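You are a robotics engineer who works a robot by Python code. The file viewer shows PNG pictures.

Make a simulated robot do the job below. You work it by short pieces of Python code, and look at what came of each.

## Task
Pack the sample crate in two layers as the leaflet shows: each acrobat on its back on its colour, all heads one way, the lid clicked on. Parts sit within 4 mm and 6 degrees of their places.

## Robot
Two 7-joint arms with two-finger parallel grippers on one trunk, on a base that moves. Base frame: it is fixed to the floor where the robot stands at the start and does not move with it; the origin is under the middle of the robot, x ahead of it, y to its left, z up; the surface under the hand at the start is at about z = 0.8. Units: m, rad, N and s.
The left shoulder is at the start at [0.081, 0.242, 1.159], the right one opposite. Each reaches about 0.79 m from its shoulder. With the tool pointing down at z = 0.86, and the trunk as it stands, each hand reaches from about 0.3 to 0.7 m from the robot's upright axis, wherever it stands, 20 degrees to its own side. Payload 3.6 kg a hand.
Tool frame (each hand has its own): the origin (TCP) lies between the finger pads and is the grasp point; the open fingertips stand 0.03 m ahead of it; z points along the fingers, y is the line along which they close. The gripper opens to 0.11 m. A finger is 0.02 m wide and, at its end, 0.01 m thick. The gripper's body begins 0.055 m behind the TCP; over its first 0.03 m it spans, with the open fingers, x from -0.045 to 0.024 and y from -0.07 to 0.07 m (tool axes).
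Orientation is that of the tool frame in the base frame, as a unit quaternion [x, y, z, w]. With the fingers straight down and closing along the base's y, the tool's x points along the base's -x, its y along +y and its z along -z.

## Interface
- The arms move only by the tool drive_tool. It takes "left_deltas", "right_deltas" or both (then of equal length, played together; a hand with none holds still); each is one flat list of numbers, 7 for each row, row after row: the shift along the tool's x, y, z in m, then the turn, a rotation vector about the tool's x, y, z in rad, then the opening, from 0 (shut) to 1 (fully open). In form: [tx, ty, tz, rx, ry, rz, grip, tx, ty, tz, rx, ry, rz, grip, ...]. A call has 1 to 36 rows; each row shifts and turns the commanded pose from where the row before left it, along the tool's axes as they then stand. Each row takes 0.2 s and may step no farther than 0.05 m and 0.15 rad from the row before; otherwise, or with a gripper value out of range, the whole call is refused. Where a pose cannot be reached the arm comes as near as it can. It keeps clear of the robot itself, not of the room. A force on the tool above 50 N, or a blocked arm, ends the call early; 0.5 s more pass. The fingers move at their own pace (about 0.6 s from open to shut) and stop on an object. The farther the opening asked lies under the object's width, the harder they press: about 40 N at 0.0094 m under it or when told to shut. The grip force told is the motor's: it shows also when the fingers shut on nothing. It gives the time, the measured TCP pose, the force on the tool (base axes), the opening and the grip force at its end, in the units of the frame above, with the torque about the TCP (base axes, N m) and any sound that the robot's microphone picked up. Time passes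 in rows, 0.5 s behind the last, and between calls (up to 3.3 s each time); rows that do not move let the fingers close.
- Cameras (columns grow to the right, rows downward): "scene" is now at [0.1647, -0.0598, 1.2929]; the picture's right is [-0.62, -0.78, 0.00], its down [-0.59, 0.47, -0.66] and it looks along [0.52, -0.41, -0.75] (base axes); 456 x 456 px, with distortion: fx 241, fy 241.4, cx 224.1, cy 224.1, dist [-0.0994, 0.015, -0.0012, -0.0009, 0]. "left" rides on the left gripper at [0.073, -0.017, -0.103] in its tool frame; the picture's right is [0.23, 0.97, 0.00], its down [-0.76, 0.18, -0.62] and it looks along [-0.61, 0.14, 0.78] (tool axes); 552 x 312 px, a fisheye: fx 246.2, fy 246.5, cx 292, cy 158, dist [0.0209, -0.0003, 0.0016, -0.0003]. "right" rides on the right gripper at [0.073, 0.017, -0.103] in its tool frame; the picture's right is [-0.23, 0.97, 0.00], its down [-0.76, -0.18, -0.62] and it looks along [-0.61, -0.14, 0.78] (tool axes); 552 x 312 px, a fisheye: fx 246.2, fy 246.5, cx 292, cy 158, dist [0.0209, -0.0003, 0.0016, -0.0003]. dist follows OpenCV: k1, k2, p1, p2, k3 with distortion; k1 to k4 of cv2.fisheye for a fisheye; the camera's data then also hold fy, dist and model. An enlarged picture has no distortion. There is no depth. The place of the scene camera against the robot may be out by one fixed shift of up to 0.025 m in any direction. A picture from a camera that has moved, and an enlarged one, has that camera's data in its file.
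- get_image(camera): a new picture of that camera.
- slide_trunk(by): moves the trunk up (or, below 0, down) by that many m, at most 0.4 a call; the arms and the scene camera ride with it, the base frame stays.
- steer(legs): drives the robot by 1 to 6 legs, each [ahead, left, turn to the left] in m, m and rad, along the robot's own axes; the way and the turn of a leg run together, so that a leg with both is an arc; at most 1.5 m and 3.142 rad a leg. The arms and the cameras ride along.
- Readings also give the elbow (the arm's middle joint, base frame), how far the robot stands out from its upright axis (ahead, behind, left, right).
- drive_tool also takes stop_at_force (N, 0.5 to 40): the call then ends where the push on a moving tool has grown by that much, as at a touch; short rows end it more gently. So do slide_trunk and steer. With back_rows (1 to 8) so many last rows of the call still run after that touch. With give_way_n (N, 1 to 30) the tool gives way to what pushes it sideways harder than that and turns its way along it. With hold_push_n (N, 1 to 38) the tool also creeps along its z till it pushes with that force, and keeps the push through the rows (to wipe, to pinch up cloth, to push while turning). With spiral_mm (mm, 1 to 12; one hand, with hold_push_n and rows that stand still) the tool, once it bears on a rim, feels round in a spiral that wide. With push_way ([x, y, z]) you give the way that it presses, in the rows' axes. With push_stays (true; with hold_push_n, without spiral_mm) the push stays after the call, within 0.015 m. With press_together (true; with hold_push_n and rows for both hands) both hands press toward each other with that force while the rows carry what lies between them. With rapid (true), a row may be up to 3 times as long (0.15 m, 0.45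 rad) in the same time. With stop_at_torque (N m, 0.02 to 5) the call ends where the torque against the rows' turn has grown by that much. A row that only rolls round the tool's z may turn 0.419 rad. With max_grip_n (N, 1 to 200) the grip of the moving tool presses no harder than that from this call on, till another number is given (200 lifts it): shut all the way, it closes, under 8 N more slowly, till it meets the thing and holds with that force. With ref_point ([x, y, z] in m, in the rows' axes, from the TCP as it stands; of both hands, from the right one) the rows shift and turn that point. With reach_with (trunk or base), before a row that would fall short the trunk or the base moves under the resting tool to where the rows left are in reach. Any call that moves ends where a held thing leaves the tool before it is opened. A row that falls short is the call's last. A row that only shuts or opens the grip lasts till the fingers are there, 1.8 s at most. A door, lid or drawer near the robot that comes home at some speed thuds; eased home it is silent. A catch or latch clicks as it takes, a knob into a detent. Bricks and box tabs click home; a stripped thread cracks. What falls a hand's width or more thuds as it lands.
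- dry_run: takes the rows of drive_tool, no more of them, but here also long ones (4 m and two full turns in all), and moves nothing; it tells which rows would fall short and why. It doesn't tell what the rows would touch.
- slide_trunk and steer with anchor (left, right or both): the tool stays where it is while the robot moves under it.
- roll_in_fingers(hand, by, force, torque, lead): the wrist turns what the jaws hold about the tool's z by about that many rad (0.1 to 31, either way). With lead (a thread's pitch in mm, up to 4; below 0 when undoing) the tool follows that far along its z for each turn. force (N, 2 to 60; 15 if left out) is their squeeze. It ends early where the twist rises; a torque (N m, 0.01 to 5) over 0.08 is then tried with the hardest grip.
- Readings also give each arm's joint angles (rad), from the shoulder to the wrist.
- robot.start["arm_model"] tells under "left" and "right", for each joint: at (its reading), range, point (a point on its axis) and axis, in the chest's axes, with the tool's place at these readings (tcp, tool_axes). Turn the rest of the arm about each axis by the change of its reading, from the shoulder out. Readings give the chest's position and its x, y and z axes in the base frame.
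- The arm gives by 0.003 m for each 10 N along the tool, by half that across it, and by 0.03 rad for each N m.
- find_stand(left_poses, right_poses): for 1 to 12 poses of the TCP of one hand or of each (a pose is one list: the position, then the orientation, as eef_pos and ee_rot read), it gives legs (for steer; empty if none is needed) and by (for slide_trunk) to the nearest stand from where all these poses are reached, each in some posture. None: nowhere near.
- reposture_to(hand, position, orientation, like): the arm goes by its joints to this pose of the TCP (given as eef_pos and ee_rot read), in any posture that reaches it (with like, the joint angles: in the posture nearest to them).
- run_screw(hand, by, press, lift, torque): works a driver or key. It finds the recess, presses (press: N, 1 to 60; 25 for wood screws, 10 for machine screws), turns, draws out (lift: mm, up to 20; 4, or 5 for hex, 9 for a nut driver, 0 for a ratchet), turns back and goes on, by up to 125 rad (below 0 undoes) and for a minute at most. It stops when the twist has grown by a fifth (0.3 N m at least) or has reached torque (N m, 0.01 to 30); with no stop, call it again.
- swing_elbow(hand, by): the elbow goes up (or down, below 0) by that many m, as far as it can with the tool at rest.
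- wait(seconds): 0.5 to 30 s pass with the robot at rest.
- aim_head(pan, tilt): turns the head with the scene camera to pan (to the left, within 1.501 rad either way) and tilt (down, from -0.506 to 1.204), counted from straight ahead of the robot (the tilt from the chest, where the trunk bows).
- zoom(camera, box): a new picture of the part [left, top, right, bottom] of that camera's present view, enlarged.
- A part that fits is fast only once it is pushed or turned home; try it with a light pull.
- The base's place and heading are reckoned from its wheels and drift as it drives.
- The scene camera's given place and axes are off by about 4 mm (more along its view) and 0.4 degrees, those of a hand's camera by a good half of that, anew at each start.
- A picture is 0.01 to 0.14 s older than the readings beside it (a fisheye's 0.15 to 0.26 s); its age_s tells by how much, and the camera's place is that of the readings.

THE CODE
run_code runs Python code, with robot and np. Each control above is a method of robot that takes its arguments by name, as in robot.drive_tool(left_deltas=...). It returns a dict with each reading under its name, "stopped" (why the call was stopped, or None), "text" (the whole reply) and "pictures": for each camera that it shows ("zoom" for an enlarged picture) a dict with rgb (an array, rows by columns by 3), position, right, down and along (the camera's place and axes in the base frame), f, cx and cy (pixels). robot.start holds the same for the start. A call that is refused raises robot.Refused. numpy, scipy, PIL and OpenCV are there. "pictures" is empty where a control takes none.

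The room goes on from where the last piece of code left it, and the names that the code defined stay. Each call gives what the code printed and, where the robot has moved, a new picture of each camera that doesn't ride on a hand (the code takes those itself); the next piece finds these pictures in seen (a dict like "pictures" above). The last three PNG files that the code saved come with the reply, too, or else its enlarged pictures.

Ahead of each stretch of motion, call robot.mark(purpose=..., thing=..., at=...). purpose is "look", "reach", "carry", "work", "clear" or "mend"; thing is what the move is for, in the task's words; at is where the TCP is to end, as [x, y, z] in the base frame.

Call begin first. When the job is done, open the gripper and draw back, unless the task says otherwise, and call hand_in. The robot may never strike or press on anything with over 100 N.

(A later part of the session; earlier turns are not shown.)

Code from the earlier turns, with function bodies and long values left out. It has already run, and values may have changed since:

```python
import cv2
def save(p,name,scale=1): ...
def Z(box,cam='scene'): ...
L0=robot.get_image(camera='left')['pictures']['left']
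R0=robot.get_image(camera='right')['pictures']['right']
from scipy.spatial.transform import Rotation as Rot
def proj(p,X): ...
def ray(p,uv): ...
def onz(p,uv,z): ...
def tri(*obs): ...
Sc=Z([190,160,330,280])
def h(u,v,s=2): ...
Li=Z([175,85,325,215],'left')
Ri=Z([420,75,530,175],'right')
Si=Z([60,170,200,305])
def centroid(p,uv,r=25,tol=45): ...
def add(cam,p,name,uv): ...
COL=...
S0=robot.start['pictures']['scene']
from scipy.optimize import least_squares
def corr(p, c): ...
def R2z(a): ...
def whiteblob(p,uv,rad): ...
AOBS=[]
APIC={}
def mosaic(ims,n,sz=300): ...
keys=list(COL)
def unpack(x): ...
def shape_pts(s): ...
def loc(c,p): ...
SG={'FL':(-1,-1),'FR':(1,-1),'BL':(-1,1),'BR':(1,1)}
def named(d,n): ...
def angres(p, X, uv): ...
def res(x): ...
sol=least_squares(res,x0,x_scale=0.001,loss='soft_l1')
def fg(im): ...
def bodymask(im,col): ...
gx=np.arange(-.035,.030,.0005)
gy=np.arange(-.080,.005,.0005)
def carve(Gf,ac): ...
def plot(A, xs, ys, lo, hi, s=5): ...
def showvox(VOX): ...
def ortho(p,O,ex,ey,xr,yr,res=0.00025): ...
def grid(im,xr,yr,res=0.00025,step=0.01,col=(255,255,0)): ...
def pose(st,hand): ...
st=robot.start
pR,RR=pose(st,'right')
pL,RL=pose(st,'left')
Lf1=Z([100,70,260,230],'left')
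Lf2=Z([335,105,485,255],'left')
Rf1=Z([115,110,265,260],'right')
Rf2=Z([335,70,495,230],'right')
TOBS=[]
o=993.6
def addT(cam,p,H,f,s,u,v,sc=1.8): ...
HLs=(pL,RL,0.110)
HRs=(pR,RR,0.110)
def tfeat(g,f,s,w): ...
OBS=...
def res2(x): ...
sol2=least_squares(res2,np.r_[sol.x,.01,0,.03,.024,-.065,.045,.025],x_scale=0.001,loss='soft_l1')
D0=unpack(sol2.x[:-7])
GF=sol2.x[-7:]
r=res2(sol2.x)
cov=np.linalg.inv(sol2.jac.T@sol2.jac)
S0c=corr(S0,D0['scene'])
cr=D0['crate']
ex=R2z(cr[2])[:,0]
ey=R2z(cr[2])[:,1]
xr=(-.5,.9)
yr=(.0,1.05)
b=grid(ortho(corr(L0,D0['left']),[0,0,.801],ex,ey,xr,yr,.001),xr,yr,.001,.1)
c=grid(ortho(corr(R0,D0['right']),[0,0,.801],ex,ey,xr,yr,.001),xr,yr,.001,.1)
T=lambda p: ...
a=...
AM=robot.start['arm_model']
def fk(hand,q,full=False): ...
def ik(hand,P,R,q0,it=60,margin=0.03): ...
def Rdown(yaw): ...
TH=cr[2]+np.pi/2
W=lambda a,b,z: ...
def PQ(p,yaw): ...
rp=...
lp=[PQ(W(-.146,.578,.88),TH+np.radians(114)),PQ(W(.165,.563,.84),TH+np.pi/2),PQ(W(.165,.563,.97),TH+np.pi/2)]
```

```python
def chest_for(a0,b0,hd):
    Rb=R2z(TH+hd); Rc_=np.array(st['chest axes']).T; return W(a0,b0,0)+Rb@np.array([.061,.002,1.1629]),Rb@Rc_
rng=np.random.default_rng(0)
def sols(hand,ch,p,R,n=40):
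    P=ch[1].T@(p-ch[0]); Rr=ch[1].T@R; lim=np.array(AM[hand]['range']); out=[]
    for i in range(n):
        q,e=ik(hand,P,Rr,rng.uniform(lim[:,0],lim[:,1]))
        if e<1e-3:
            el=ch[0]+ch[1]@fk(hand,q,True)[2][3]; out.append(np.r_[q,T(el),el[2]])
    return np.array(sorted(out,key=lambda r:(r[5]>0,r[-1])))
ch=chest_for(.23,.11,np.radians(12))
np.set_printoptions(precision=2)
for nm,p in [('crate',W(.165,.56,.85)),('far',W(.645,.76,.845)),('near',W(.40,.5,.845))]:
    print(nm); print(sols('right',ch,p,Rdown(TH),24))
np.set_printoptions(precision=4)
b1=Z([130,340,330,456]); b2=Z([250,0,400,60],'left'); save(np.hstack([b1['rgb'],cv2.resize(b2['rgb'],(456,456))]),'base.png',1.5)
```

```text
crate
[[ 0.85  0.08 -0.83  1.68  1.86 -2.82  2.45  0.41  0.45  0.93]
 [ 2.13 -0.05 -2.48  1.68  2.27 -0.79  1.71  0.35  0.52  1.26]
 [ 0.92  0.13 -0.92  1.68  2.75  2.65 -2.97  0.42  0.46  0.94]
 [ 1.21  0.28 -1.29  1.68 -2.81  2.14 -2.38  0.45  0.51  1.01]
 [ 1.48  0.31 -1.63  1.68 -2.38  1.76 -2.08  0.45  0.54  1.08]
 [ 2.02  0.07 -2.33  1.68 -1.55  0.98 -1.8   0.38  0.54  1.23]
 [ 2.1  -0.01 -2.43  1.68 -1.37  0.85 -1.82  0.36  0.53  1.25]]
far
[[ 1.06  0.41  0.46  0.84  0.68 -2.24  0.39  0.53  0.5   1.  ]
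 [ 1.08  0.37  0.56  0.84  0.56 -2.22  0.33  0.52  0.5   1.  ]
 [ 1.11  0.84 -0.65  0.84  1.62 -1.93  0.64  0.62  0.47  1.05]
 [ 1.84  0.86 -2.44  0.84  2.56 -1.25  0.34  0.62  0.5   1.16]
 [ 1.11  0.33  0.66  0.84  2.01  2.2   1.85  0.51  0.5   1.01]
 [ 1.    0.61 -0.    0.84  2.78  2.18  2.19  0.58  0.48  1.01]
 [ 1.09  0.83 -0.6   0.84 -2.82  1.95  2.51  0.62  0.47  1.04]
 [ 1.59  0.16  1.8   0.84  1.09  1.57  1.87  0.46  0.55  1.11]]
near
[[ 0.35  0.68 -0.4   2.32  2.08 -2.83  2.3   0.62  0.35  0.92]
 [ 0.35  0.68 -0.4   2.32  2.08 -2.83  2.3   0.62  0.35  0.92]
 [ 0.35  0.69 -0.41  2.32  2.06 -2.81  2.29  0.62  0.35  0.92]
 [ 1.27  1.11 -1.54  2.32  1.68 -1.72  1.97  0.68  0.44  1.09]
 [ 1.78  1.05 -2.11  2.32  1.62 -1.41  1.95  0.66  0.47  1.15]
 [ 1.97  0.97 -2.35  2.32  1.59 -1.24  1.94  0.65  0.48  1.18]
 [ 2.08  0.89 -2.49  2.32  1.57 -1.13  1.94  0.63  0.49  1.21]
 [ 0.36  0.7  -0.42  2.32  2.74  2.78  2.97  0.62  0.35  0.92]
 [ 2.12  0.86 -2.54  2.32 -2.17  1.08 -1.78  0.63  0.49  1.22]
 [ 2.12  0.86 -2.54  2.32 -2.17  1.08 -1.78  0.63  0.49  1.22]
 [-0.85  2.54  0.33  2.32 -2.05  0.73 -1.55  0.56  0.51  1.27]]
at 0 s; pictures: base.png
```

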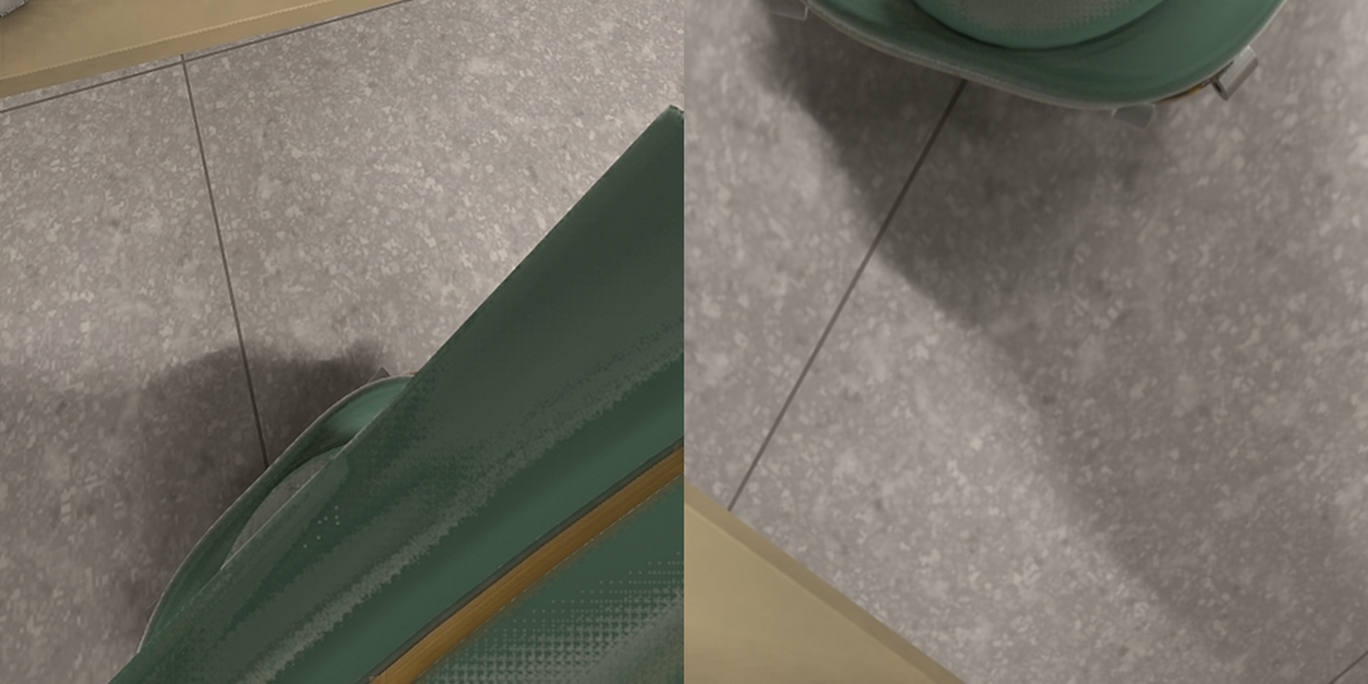

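```python
for uv in [(1130-684,128),(1258-684,62),(1060-684,107)]:
    print([onz(corr(b2,D0['left']),np.array(uv)/1.5*552/456,z)[:2] for z in (.1,.25)])
def dists(a0,b0,hd):
    c,Rc_=chest_for(a0,b0,np.radians(hd)); sr=c+Rc_@[.0195,-.2415,0]; sl=c+Rc_@[.0195,.242,0]
    w=lambda a,b,z:W(a,b,z+.19)
    return np.array([np.linalg.norm(w(*p)-s) for s,p in [(sr,(.645,.76,.845)),(sr,(.386,.741,.845)),(sr,(.075,.60,.85)),(sr,(.405,.497,.93)),(sl,(-.146,.578,.85)),(sl,(.165,.563,.85))]])
for a0 in (.18,.22,.26):
    for hd in (0,6,12,18): print(a0,hd,dists(a0,.115,hd).round(3))
```

```text
[array([0.1951, 0.1652]), array([0.2053, 0.1336])]
[array([0.1259, 0.26  ]), array([0.1453, 0.2159])]
[array([0.196 , 0.0958]), array([0.206 , 0.0734])]
0.18 0 [0.621 0.561 0.545 0.305 0.409 0.449]
0.18 6 [0.602 0.536 0.521 0.28  0.432 0.474]
0.18 12 [0.586 0.513 0.496 0.257 0.457 0.499]
0.18 18 [0.573 0.492 0.47  0.236 0.482 0.522]
0.22 0 [0.607 0.565 0.571 0.309 0.419 0.43 ]
0.22 6 [0.588 0.54  0.547 0.284 0.441 0.456]
0.22 12 [0.571 0.516 0.523 0.259 0.465 0.481]
0.22 18 [0.556 0.493 0.497 0.236 0.49  0.505]
0.26 0 [0.596 0.571 0.599 0.319 0.433 0.414]
0.26 6 [0.576 0.546 0.575 0.293 0.453 0.44 ]
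0.26 12 [0.557 0.521 0.551 0.267 0.476 0.465]
0.26 18 [0.542 0.498 0.526 0.242 0.5   0.49 ]
at 0 s; pictures: none, as the robot has not moved
```

```python
def leg_to(st,xy,hd):
    x,y,t=st['robot x, y, heading']; d=R2z(-t)[:2,:2]@(np.array(xy[:2])-[x,y]); th=hd-t
    V=np.eye(2) if abs(th)<1e-6 else np.array([[np.sin(th),-(1-np.cos(th))],[1-np.cos(th),np.sin(th)]])/th
    l=np.linalg.solve(V,d); return [float(l[0]),float(l[1]),float(th)]
tgt=W(.23,.115,0); hd=TH+np.radians(10); leg=leg_to(st,tgt,hd); print(tgt,hd,leg)
robot.mark(purpose='reach',thing='insert',at=[float(v) for v in tgt+R2z(hd)@pL])
st=robot.steer(legs=[leg]); print(st['text'])
L1=robot.get_image(camera='left')['pictures']['left']; R1=robot.get_image(camera='right')['pictures']['right']
save(L1,'L1.png',2);save(R1,'R1.png',2)
```

```text
[ 0.0136 -0.2568  0.    ] -0.23618436186422967 [0.042982329895164886, -0.25226271237494624, -0.23518436186422967]
time_s: 2.4
left_eef_pos: [0.3343, -0.3887, 1.1315]
left_ee_rot: [0.116, 0.993, 0.001, -0.001]
left_wrist_force: [0.6, 0.2, 0.4]
left_wrist_torque: [-0.01, 0.01, -0.02]
left_grip_width: 0.1099
left_grasp_force: 0.1
left_joint angles: [2.29, 0.07, -1.562, 1.756, -1.604, 1.838, -2.047]
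left_elbow: [0.4072, -0.1089, 1.3201]
right_eef_pos: [0.21, -0.7913, 1.1742]
right_ee_rot: [0.116, 0.993, -0.001, 0.001]
right_wrist_force: [-0.4, -0.1, -0.1]
right_wrist_torque: [0.03, -0.01, 0.03]
right_grip_width: 0.1104
right_grasp_force: 0.1
right_joint angles: [0.579, 2.3, -0.269, 1.934, 2.861, -1.866, 0.693]
right_elbow: [-0.0735, -0.7306, 1.3545]
trunk travel left (down, up): [-0.275, 0.488]
robot x, y, heading: [0.0116, -0.2584, -0.227]
stands out: [0.423, 0.309, 0.303, 0.553]
chest position: [0.0735, -0.272, 1.1616]
chest axes: [[0.9587, -0.2274, -0.1711], [0.2309, 0.973, 0.0009], [0.1662, -0.0404, 0.9853]]
head pan, tilt: [-0.67, 0.848]
at 2 s; pictures: scene, L1.png, R1.png
```

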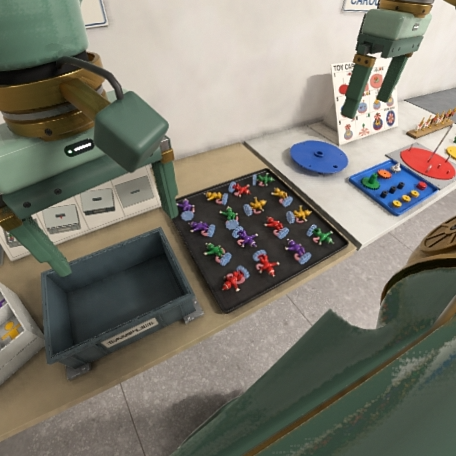

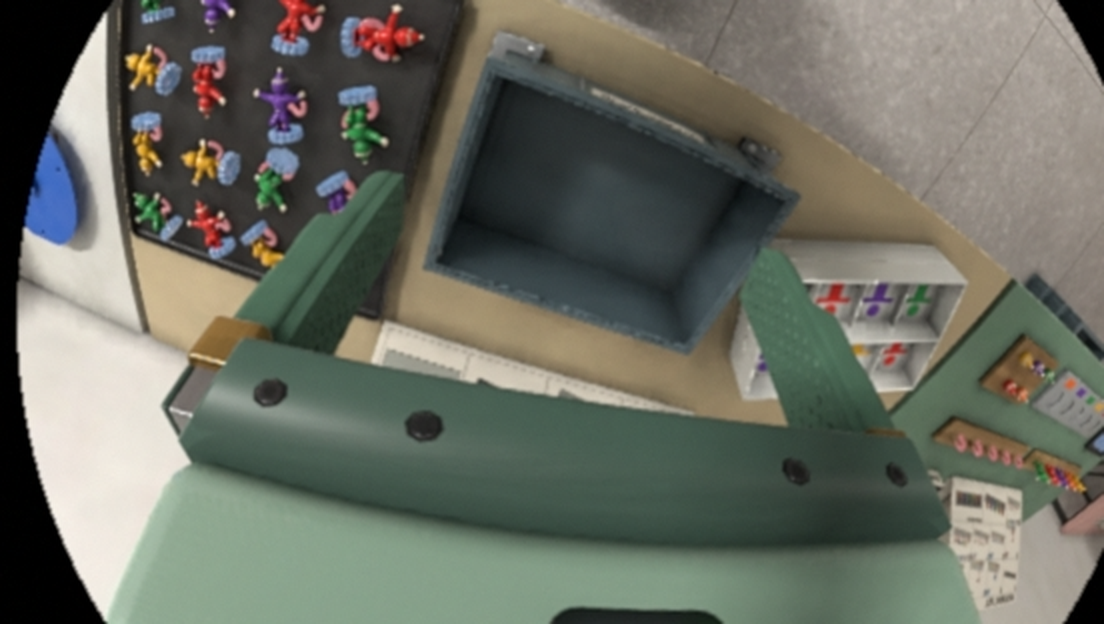

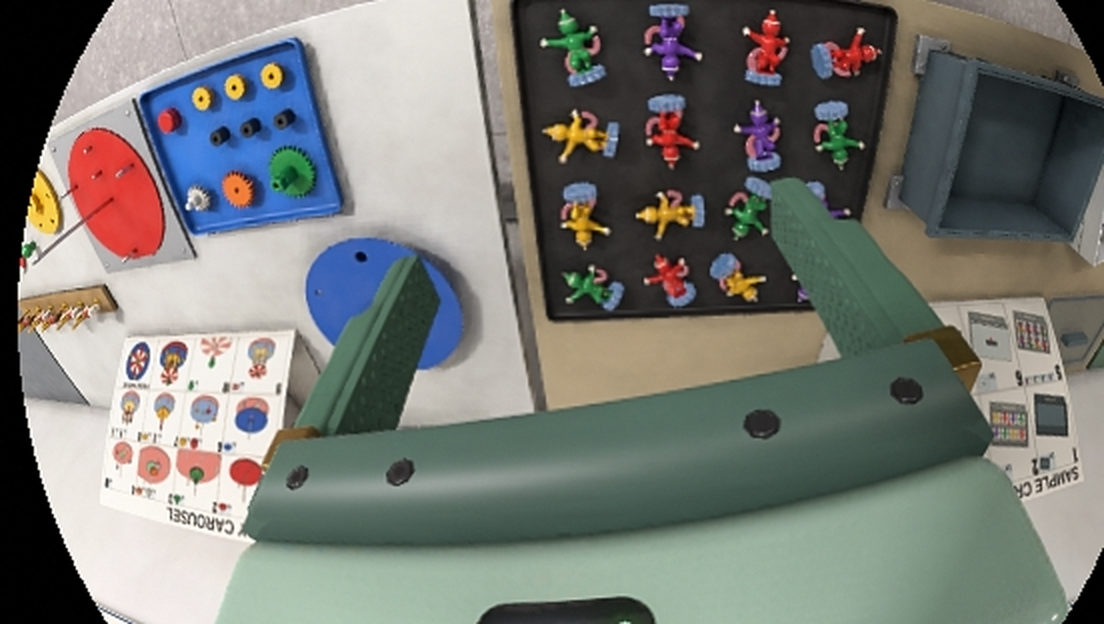

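```python
def Zat(cam,full,X,half):
    u=proj(corr(full,D0[cam]),X); H_,W_=full['rgb'].shape[:2]
    x0=int(np.clip(round(u[0]-half),0,W_-2*half)); y0=int(np.clip(round(u[1]-half),0,H_-2*half))
    return Z([x0,y0,x0+2*half,y0+2*half],cam)
S1=seen['scene']
CL={n:Zat('left',L1,named(D0,'cr_'+n),22) for n in SG}
save(mosaic([CL[n]['rgb'] for n in ['FR','FL','BR','BL']],2,690),'cl.png')
CS={n:Zat('scene',S1,named(D0,'cr_'+n),22) for n in SG}
save(mosaic([CS[n]['rgb'] for n in ['BL','BR','FL','FR']],2,684),'cs.png')
lf=Z([455,135,552,255],'right'); save(lf['rgb'][::-1,::-1],'leafR.png',2.2)
```

```text
at 2 s; pictures: cl.png, cs.png, leafR.png
```

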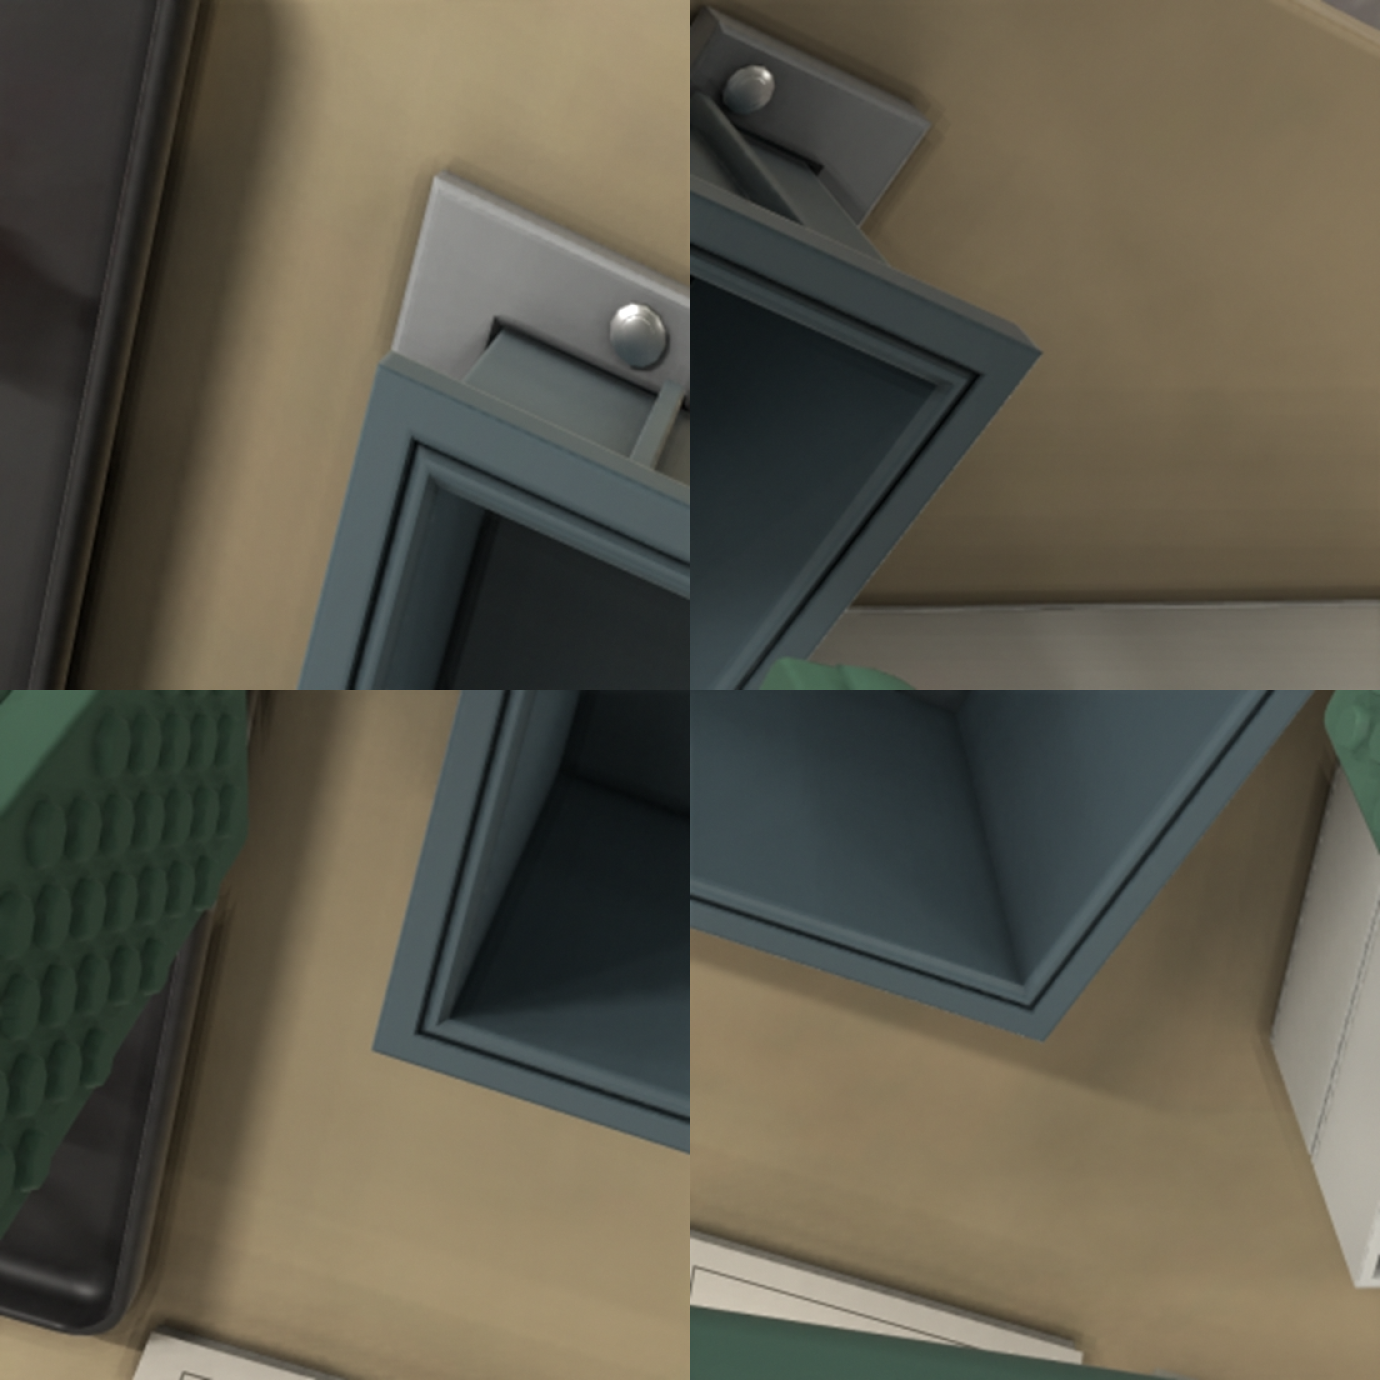

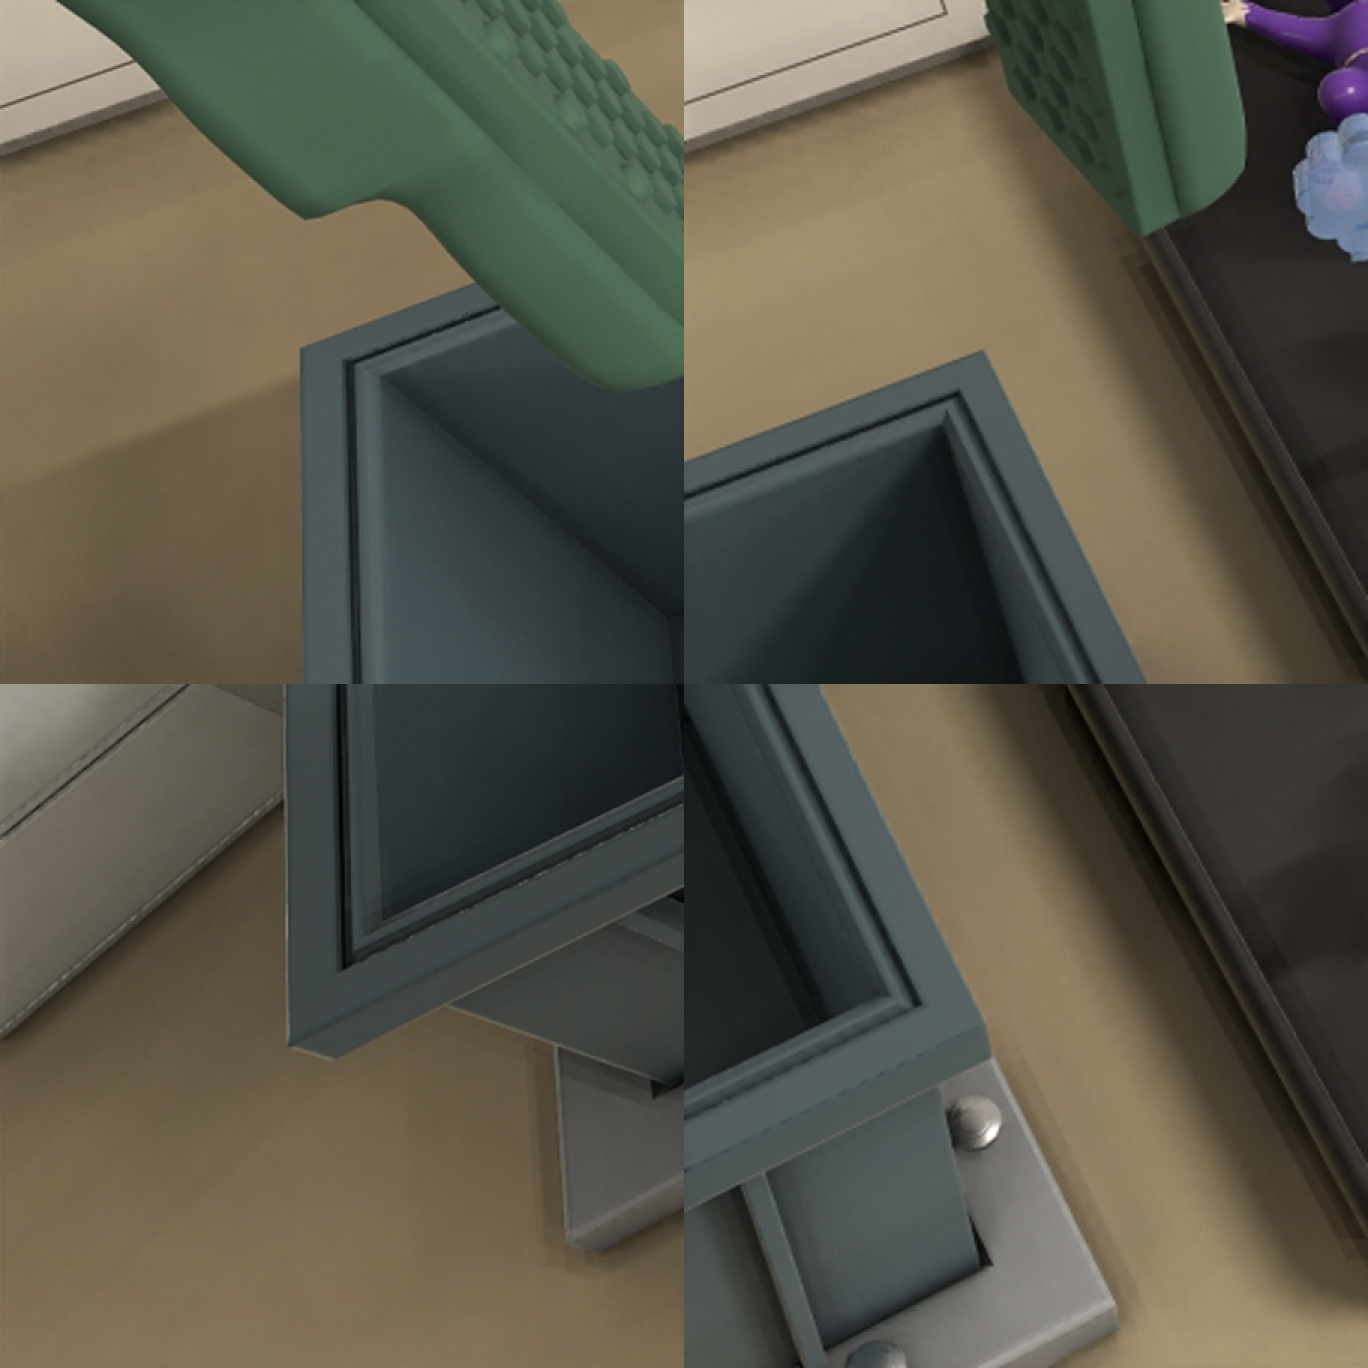

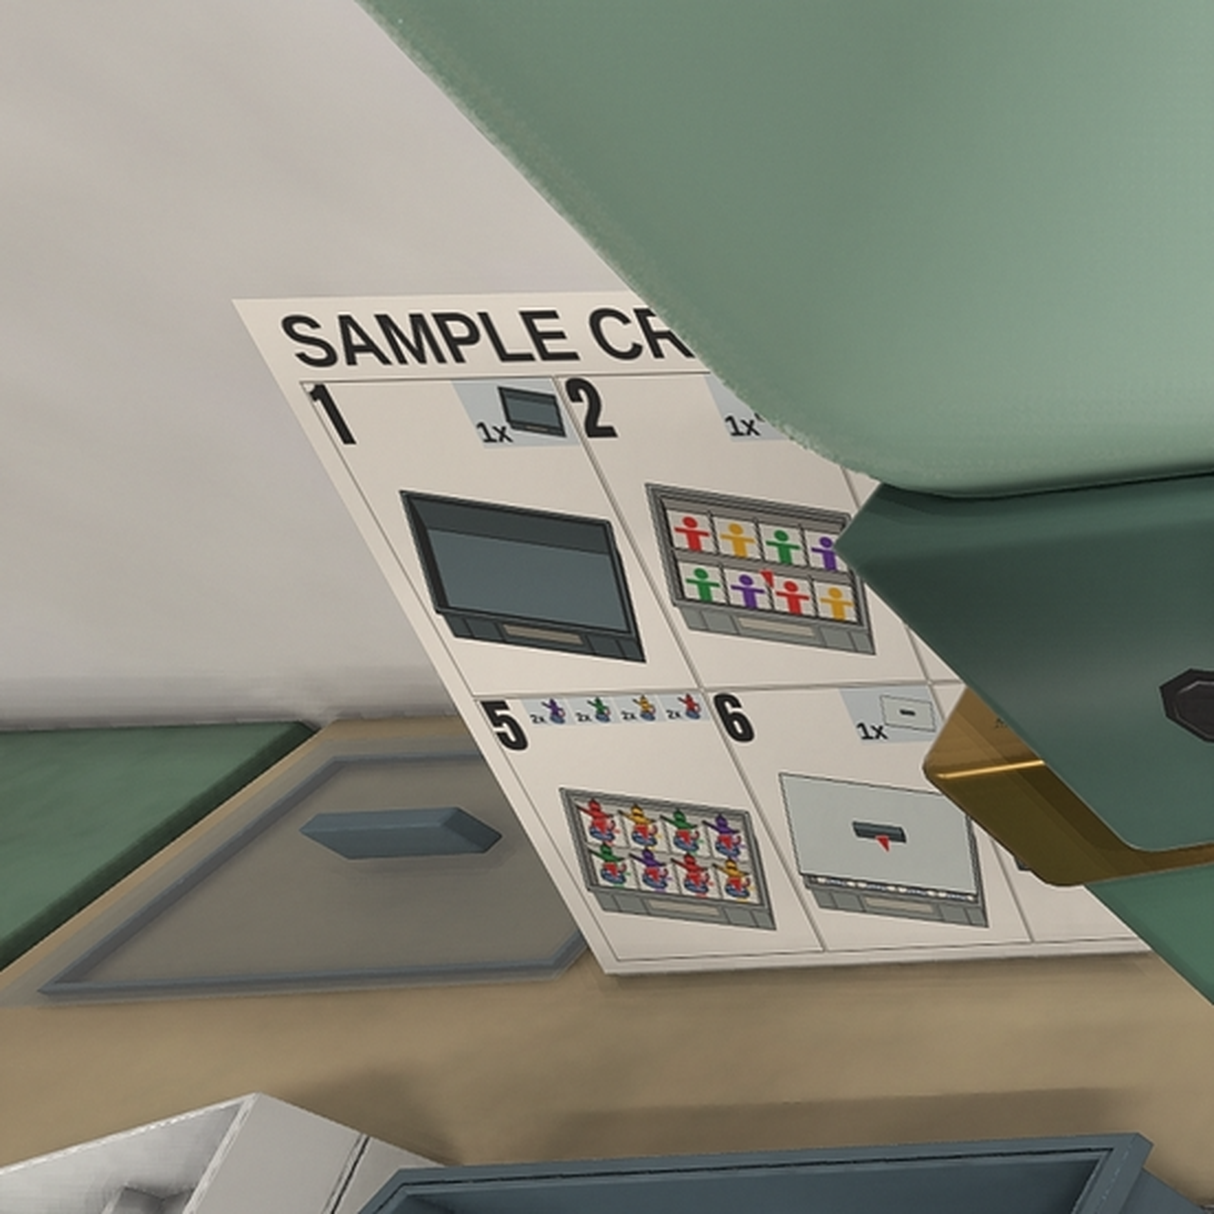

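```python
from scipy.sparse import lil_matrix
# ---- general bundle adjustment ----
PAR={}; PRI={}
def par(n,v,mu=None,sd=None):
    PAR[n]=np.array(v,float)
    if sd is not None: PRI[n]=(np.array(v if mu is None else mu,float),np.array(sd,float)*np.ones(len(v)))
for c,sr,s_ in [('left',.004,.003),('right',.004,.003),('scene',.007,.015)]: par(c,D0[c],np.zeros(6),[sr]*3+[s_]*3)
par('crate',D0['crate']);par('ins',D0['ins']);par('scr',D0['scr']);par('shape',D0['shape'])
par('gf',GF,[.0098,0,.03,.024,0,0,0],[.0005,.0005,.0007,.001,1,1,1])
for k,a in zip(keys,D0['ac']): par(k,a)
par('stand0',[0,0,0],None,[.02,.02,.03]); STAND=[1]
def tag(p,cam,stop,stand):
    p['cam']=cam;p['stop']=(cam,stop);p['stand']=stand
    if p['stop'] not in PAR: par(p['stop'],np.zeros(6),None,[.0010]*3+[.0004]*3)
    return p
def CP(p,P=None,noise=True):
    P=P or PAR; c=P[p['cam']]+(P[p['stop']] if noise else 0); q=corr(p,c)
    s=P.get('stand%d'%p['stand'])
    if s is not None:
        R=R2z(s[2]); q['position']=R@q['position']+[s[0],s[1],0]
        for k in ('right','down','along'): q[k]=R@q[k]
    return q
OB=[] # (pic, uv, fn(P)->X, deps, sigma_mm, label)
def ob_named(p,n,uv,sig=.35):
    dep='scr' if n.startswith('cr_scr') else 'crate' if n[:3]=='cr_' else 'ins'
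    OB.append((p,np.array(uv,float),lambda P,n=n:named(P,n),[dep],sig,n))
def ob_ac(p,k,i,uv): OB.append((p,np.array(uv,float),lambda P,k=k,i=i:loc(P[k],shape_pts(P['shape'])[i]),[k,'shape'],.3 if i==0 else .6,(k,i)))
for cam,p,n,uv in OBS: ob_named(tag(p,cam,0,0),n,uv,.45)
for cam,p,k,i,uv in AOBS: ob_ac(tag(p,cam,0,0),k,i,uv)
def extra(P):
    r=[]
    for cam,p,H,f,s,uv in TOBS:
        r+=list(angres(corr(p,P[cam]),H[0]+H[1]@tfeat(P['gf'],f,s,H[2]),uv)/(0.8 if cam=='scene' else 0.3 if f[0]=='t' else 0.12))
    return np.array(r)
def ob_res(o,P,cache):
    p=o[0]
    if id(p) not in cache: cache[id(p)]=CP(p,P)
    return angres(cache[id(p)],o[2](P),o[1])/o[4]
def solve(free=None,obs=None,verbose=True):
    obs=OB if obs is None else obs
    names=[n for n in PAR if free is None or n in free]; off={}; i=0
    for n in names: off[n]=slice(i,i+len(PAR[n])); i+=len(PAR[n])
    N=i; pri=[n for n in names if n in PRI]; useT=any(n in names for n in('left','right','scene','gf'))
    def un(x): P=dict(PAR); P.update({n:x[off[n]] for n in names}); return P
    def f(x):
        P=un(x); c={}
        return np.concatenate([ob_res(o,P,c) for o in obs]+[(P[n]-PRI[n][0])/PRI[n][1] for n in pri]+([extra(P)] if useT else []))
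    x0=np.concatenate([PAR[n] for n in names]); M=len(f(x0)); S=lil_matrix((M,N),dtype=int); j=0
    for o in obs:
        for n in o[3]+[o[0]['cam'],o[0]['stop'],'stand%d'%o[0]['stand']]:
            if n in off: S[j:j+2,off[n]]=1
        j+=2
    for n in pri: S[j:j+len(PAR[n]),off[n]]=1; j+=len(PAR[n])
    if useT:
        for n in('left','right','scene','gf'):
            if n in off: S[j:,off[n]]=1
    from scipy.optimize._numdiff import approx_derivative,group_columns
    S=S.tocsr(); grp=group_columns(S)
    jac=lambda x:approx_derivative(f,x,method='2-point',abs_step=1e-6,sparsity=(S,grp)).toarray()
    s=least_squares(f,x0,jac=jac,x_scale=.001,loss='soft_l1',max_nfev=25,ftol=1e-5)
    PAR.update({n:s.x[off[n]].copy() for n in names}); r=f(s.x)
    cov=np.linalg.pinv(s.jac.T@s.jac); SD={n:np.sqrt(np.diag(cov))[off[n]] for n in names}
    if verbose:
        print('rms',np.sqrt((r**2).mean()).round(2),'outliers',[(o[0]['stop'],o[5],(r[2*i:2*i+2]*o[4]).round(1).tolist()) for i,o in enumerate(obs) if np.abs(r[2*i:2*i+2]).max()>3])
    return SD
for n,(u,v),(du,dv) in [('FR',(379,366),(0,0)),('FL',(1042,353),(690,0)),('BR',(373,1050),(0,690)),('BL',(1044,1041),(690,690))]:
    ob_named(tag(CL[n],'left',1,1),'cr_'+n,h(u-du,v-dv,1.25),.25)
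ob_named(CL['FR'],'cr_scrR',h(637,334,1.25)); ob_named(CL['FL'],'cr_scrL',h(749-690,88,1.25))
for n,(u,v),(du,dv) in [('BL',(301,348),(0,0)),('BR',(985,351),(684,0)),('FL',(289,1045),(0,684)),('FR',(985,1024),(684,684))]:
    ob_named(tag(CS[n],'scene',1,1),'cr_'+n,h(u-du,v-dv,1.5),.25)
import time;t=time.time();SD=solve();print(time.time()-t)
for n in ['left','right','scene','stand0','crate','ins','shape']: print(n,PAR[n],SD[n])
```

```text
rms 0.71 outliers [(('left', 0), 'in_BL', [-1.0, 1.9]), (('left', 0), 'in_BR', [-0.3, 1.5])]
5.278761386871338
left [-0.0077 -0.0012  0.0027  0.0009 -0.0013  0.0039] [0.0018 0.0015 0.0014 0.0002 0.0006 0.0013]
right [ 0.0043  0.0015  0.0001 -0.0035 -0.0006  0.0017] [0.0019 0.0014 0.0012 0.0002 0.0006 0.0014]
scene [ 0.0024  0.002  -0.0013 -0.0094  0.0075 -0.0129] [0.0014 0.0017 0.0013 0.0009 0.0008 0.0014]
stand0 [-0.0004  0.0015  0.0037] [0.0012 0.0012 0.002 ]
crate [ 0.4506 -0.3724 -1.977   0.2606  0.1867  0.8884] [0.0013 0.0007 0.0018 0.0007 0.0005 0.0016]
ins [ 0.5878 -0.0933 -1.5604  0.2384  0.164   0.8752  0.8018  0.059  -0.0171  0.064   0.8408] [0.0017 0.0011 0.0024 0.0007 0.0007 0.0017 0.0019 0.0002 0.0004 0.0005 0.0017]
shape [ 0.8221 -0.0258  0.8265  0.0182 -0.0259  0.8157] [0.0017 0.0002 0.0017 0.0003 0.0002 0.0017]
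at 2 s; pictures: none, as the robot has not moved
```

```python
def zoomX(cam,full,X,half,stop):
    u=proj(corr(full,PAR[cam]),X); H_,W_=full['rgb'].shape[:2]
    x0=int(np.clip(round(u[0]-half),0,W_-2*half)); y0=int(np.clip(round(u[1]-half),0,H_-2*half))
    return tag(Z([x0,y0,x0+2*half,y0+2*half],cam),cam,stop,STAND[0])
def find_kp(p,k,which=(0,1,2),P=None):
    P=P or PAR; q=CP(p); out={}
    for i in which:
        X=loc(P[k],shape_pts(P['shape'])[i]); pxmm=p['f']/((X-q['position'])@q['along'])/1000; u0=proj(q,X)
        n=p['rgb'].shape[0]
        if not(8<u0.min() and u0.max()<n-8): continue
        uv=whiteblob(p,u0,[2.2,3.8,3.8][i]*pxmm)
        if uv is None: continue
        im=p['rgb'].astype(float); yy,xx=np.mgrid[:n,:n]
        area=((im.min(2)>105)&(im.max(2)-im.min(2)<70)&((xx-uv[0])**2+(yy-uv[1])**2<([2.2,3.8,3.8][i]*pxmm)**2)).sum()/pxmm**2
        if area>[3,11,11][i] and np.linalg.norm(uv-u0)<2.5*pxmm: out[i]=uv
    return out
for cam,full,half in [('right',R1,22),('left',L1,22),('scene',S1,20)]:
    ims=[]
    for k in keys:
        X=loc(PAR[k],[0,-.03,.82]); u=proj(corr(full,PAR[cam]),X)
        if u[1]<8: continue
        p=zoomX(cam,full,X,half,1); kp=find_kp(p,k); im=p['rgb'].copy(); APIC[k,cam+'1']=p
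        for i,uv in kp.items(): ob_ac(p,k,i,uv); cv2.circle(im,tuple(int(round(x)) for x in uv),4,(0,0,255),-1)
        ims.append(im)
    save(mosaic(ims,4,250),f'kp_{cam}.png')
Li1=tag(Z([360,110,490,205],'left'),'left',1,1)
for n in ['f0','f1','f2','b0']:
    u=proj(CP(Li1),named(PAR,'hd_'+n)); c,a=centroid(Li1,u); print(n,u,c,a); ob_named(Li1,'hd_'+n,c)
SD=solve()
for n in ['left','right','scene','stand0','crate','ins','shape']: print(n,PAR[n],SD[n])
```

```text
f0 [364.9768 267.6429] (np.float64(364.0924574209246), np.float64(267.4403892944039)) 411
f1 [276.9632 268.8788] (np.float64(276.42619047619047), np.float64(268.4357142857143)) 420
f2 [189.1299 270.1122] (np.float64(187.65), np.float64(270.1333333333333)) 60
b0 [313.3731 353.4789] (np.float64(312.5665399239544), np.float64(353.0380228136882)) 263
rms 0.66 outliers [(('left', 0), 'in_BL', [-1.1, 2.0]), (('left', 0), 'in_BR', [-0.2, 1.6])]
left [-0.0078 -0.0011  0.0021  0.0008 -0.0013  0.0036] [0.0014 0.0011 0.0012 0.0002 0.0005 0.0013]
right [ 0.0045  0.0006  0.0002 -0.0034 -0.0005  0.0014] [0.0014 0.0011 0.001  0.0002 0.0005 0.0014]
scene [ 0.0029  0.0027 -0.0009 -0.0096  0.0077 -0.0138] [0.0011 0.0015 0.0012 0.0008 0.0007 0.0013]
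stand0 [-0.001   0.0012  0.0043] [0.0009 0.0008 0.0011]
crate [ 0.4506 -0.3729 -1.9767  0.2615  0.1875  0.8878] [0.0011 0.0005 0.0014 0.0005 0.0004 0.0016]
ins [ 0.5882 -0.0932 -1.56    0.239   0.1646  0.8743  0.8007  0.0592 -0.0171  0.0641  0.8398] [0.0015 0.0008 0.0017 0.0006 0.0007 0.0016 0.0018 0.0002 0.0004 0.0005 0.0016]
shape [ 0.8215 -0.0259  0.8259  0.0183 -0.026   0.8151] [0.0016 0.0001 0.0016 0.0002 0.0002 0.0016]
at 2 s; pictures: kp_right.png, kp_left.png, kp_scene.png
```

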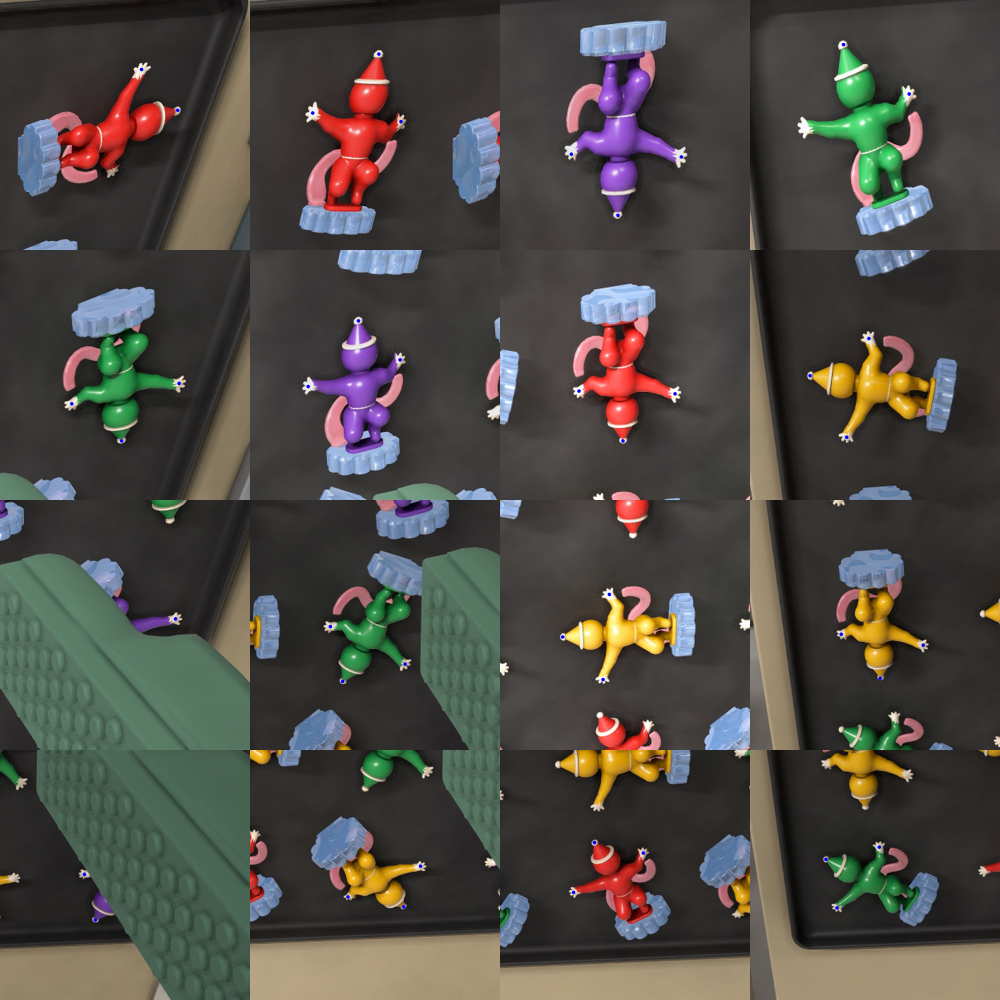

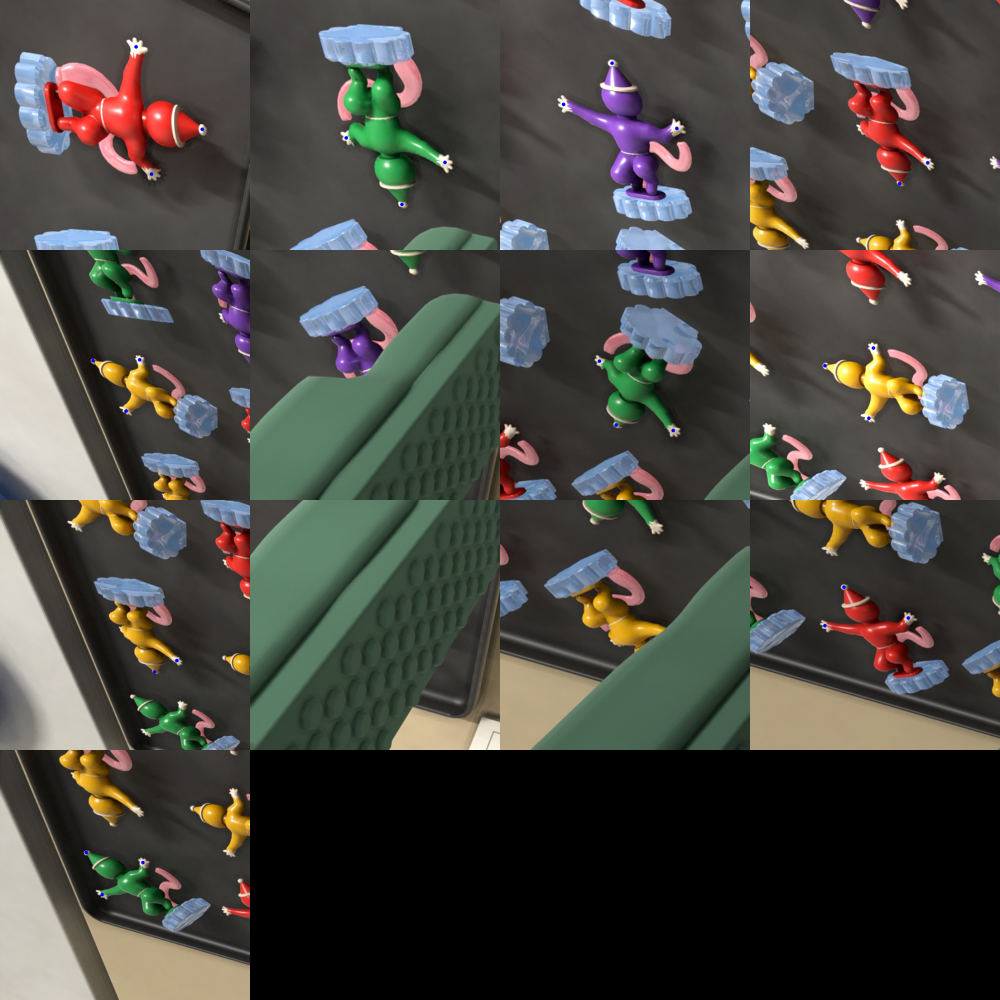

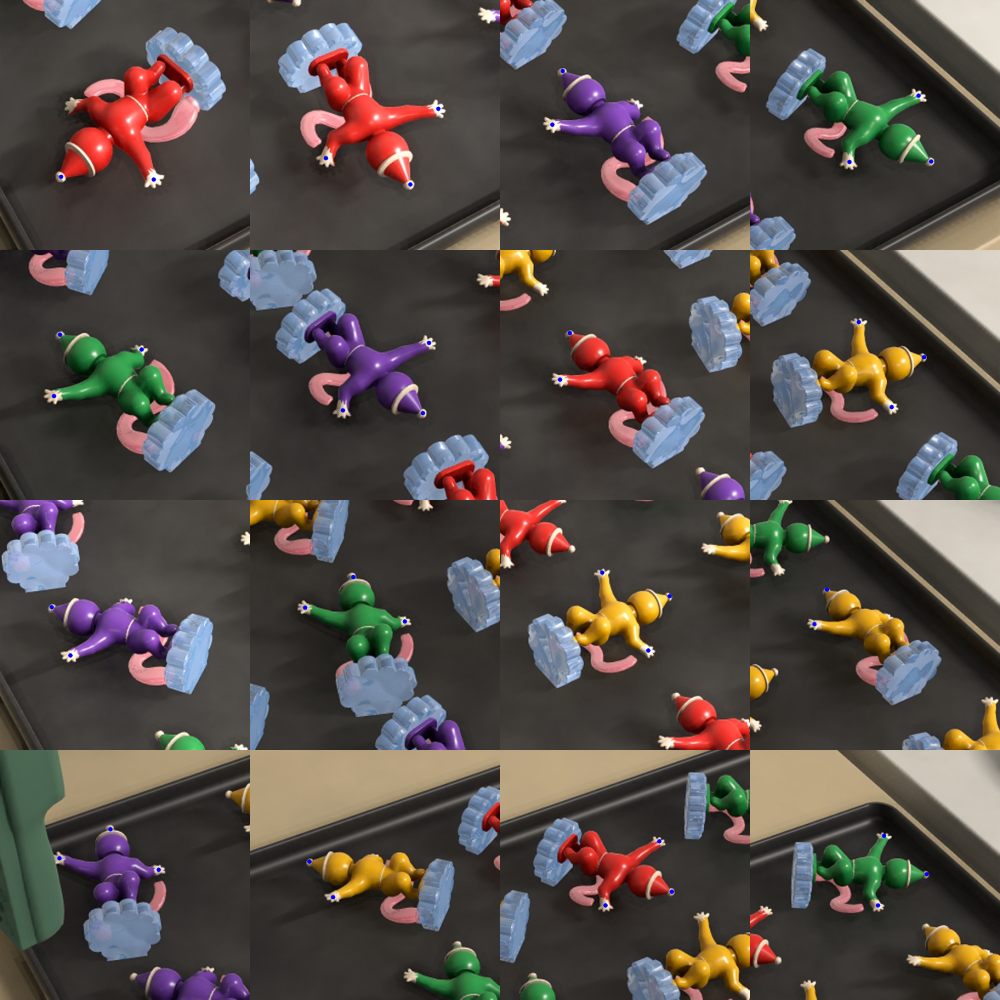

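```python
def lc(c,X): return R2z(-c[2])@(np.asarray(X)-[c[0],c[1],0])
c=PAR['crate']
for n,(u,v),(du,dv) in [('FR',(412,439),(0,0)),('FR',(428,470),(0,0)),('FL',(982,374),(690,0)),('FL',(950,380),(690,0)),('BR',(416,1034),(0,690)),('BR',(440,1020),(0,690)),('BL',(1033,1010),(690,690)),('BL',(1025,990),(690,690))]:
    print(n,lc(c,onz(CP(CL[n]),h(u-du,v-dv,1.25),c[5])))
# floor corners
X,e=tri((CP(CL['BL']),h(957-690,713-690,1.25)),(CP(CS['BL']),h(668,617,1.5))); print('floor BL',lc(c,X),e)
X,e=tri((CP(CL['BR']),h(563,774-690,1.25)),(CP(Sc),h(585,314))); print('floor BR',lc(c,X),e)
# divider top end at middle wall (front row, between f1 and f2; f0 and f1)
i_=PAR['ins']
X,e=tri((CP(Li),h(552,600)),(CP(Ri),h(389,638)),(CP(Si),h(613,527,2.5))); print('div',lc(i_,X),e)
X,e=tri((CP(Li),h(751,634)),(CP(Ri),h(555,607)),(CP(Si),h(428,620,2.5))); print('div',lc(i_,X),e)
X,e=tri((CP(Li),h(938,721)),(CP(Ri),h(777,613)),(CP(Si),h(196,667,2.5))); print('mid',lc(i_,X),e)
gz=np.arange(.800,.840,.0005); G=np.stack(np.meshgrid(gx,gy,gz,indexing='ij'),-1); Gf=G.reshape(-1,3)
def carve():
    miss=np.zeros(len(Gf),int)
    for (k,cam),p in APIC.items():
        if 'cam' not in p: continue
        a=PAR[k]; q=CP(p)
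        uv=np.round(proj(q,Gf@R2z(a[2]).T+[a[0],a[1],0])).astype(int); n=p['rgb'].shape[0]
        ok=(uv>=0).all(1)&(uv<n).all(1); m=fg(p['rgb']); m=cv2.morphologyEx(m.astype(np.uint8),cv2.MORPH_CLOSE,np.ones((3,3)))>0
        miss[ok]+=~m[uv[ok,1],uv[ok,0]]
    return miss
MISS=carve().reshape(G.shape[:3]); VOX=MISS<=4
def showvox(VOX):
    top=(VOX*gz).max(2)
    a=plot(top,gx,gy,.80,.84); b=plot(VOX.sum(0).T.astype(float),gz,gy,0,60); c=plot(VOX[:,(gy>-.056)&(gy<-.034)].sum(1).astype(float),gx,gz,0,30); d=plot(VOX[:,(gy<-.058)].sum(1).astype(float),gx,gz,0,30)
    c=np.vstack([c,d]); c=np.vstack([c,np.zeros((a.shape[0]-c.shape[0],c.shape[1],3),np.uint8)])
    save(np.hstack([a,b,c]),'vox.png')
showvox(VOX)
```

```text
FR [ 0.1253 -0.0879  0.8878]
FR [ 0.1226 -0.0854  0.8878]
FL [-0.1251 -0.088   0.8878]
FL [-0.1215 -0.0855  0.8878]
BR [0.1251 0.0883 0.8878]
BR [0.1221 0.0843 0.8878]
BL [-0.1252  0.0878  0.8878]
BL [-0.1213  0.0841  0.8878]
floor BL [-0.1203  0.0832  0.805 ] [0.2, 0.2]
floor BR [0.1204 0.0824 0.8055] [0.8, 0.8]
div [-0.0004 -0.0017  0.8505] [0.7, 0.3, 0.8]
div [-0.0595 -0.002   0.8509] [0.6, 0.1, 0.6]
mid [-0.1162 -0.0006  0.8751] [1.0, 0.8, 0.7]
at 2 s; pictures: vox.png
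```

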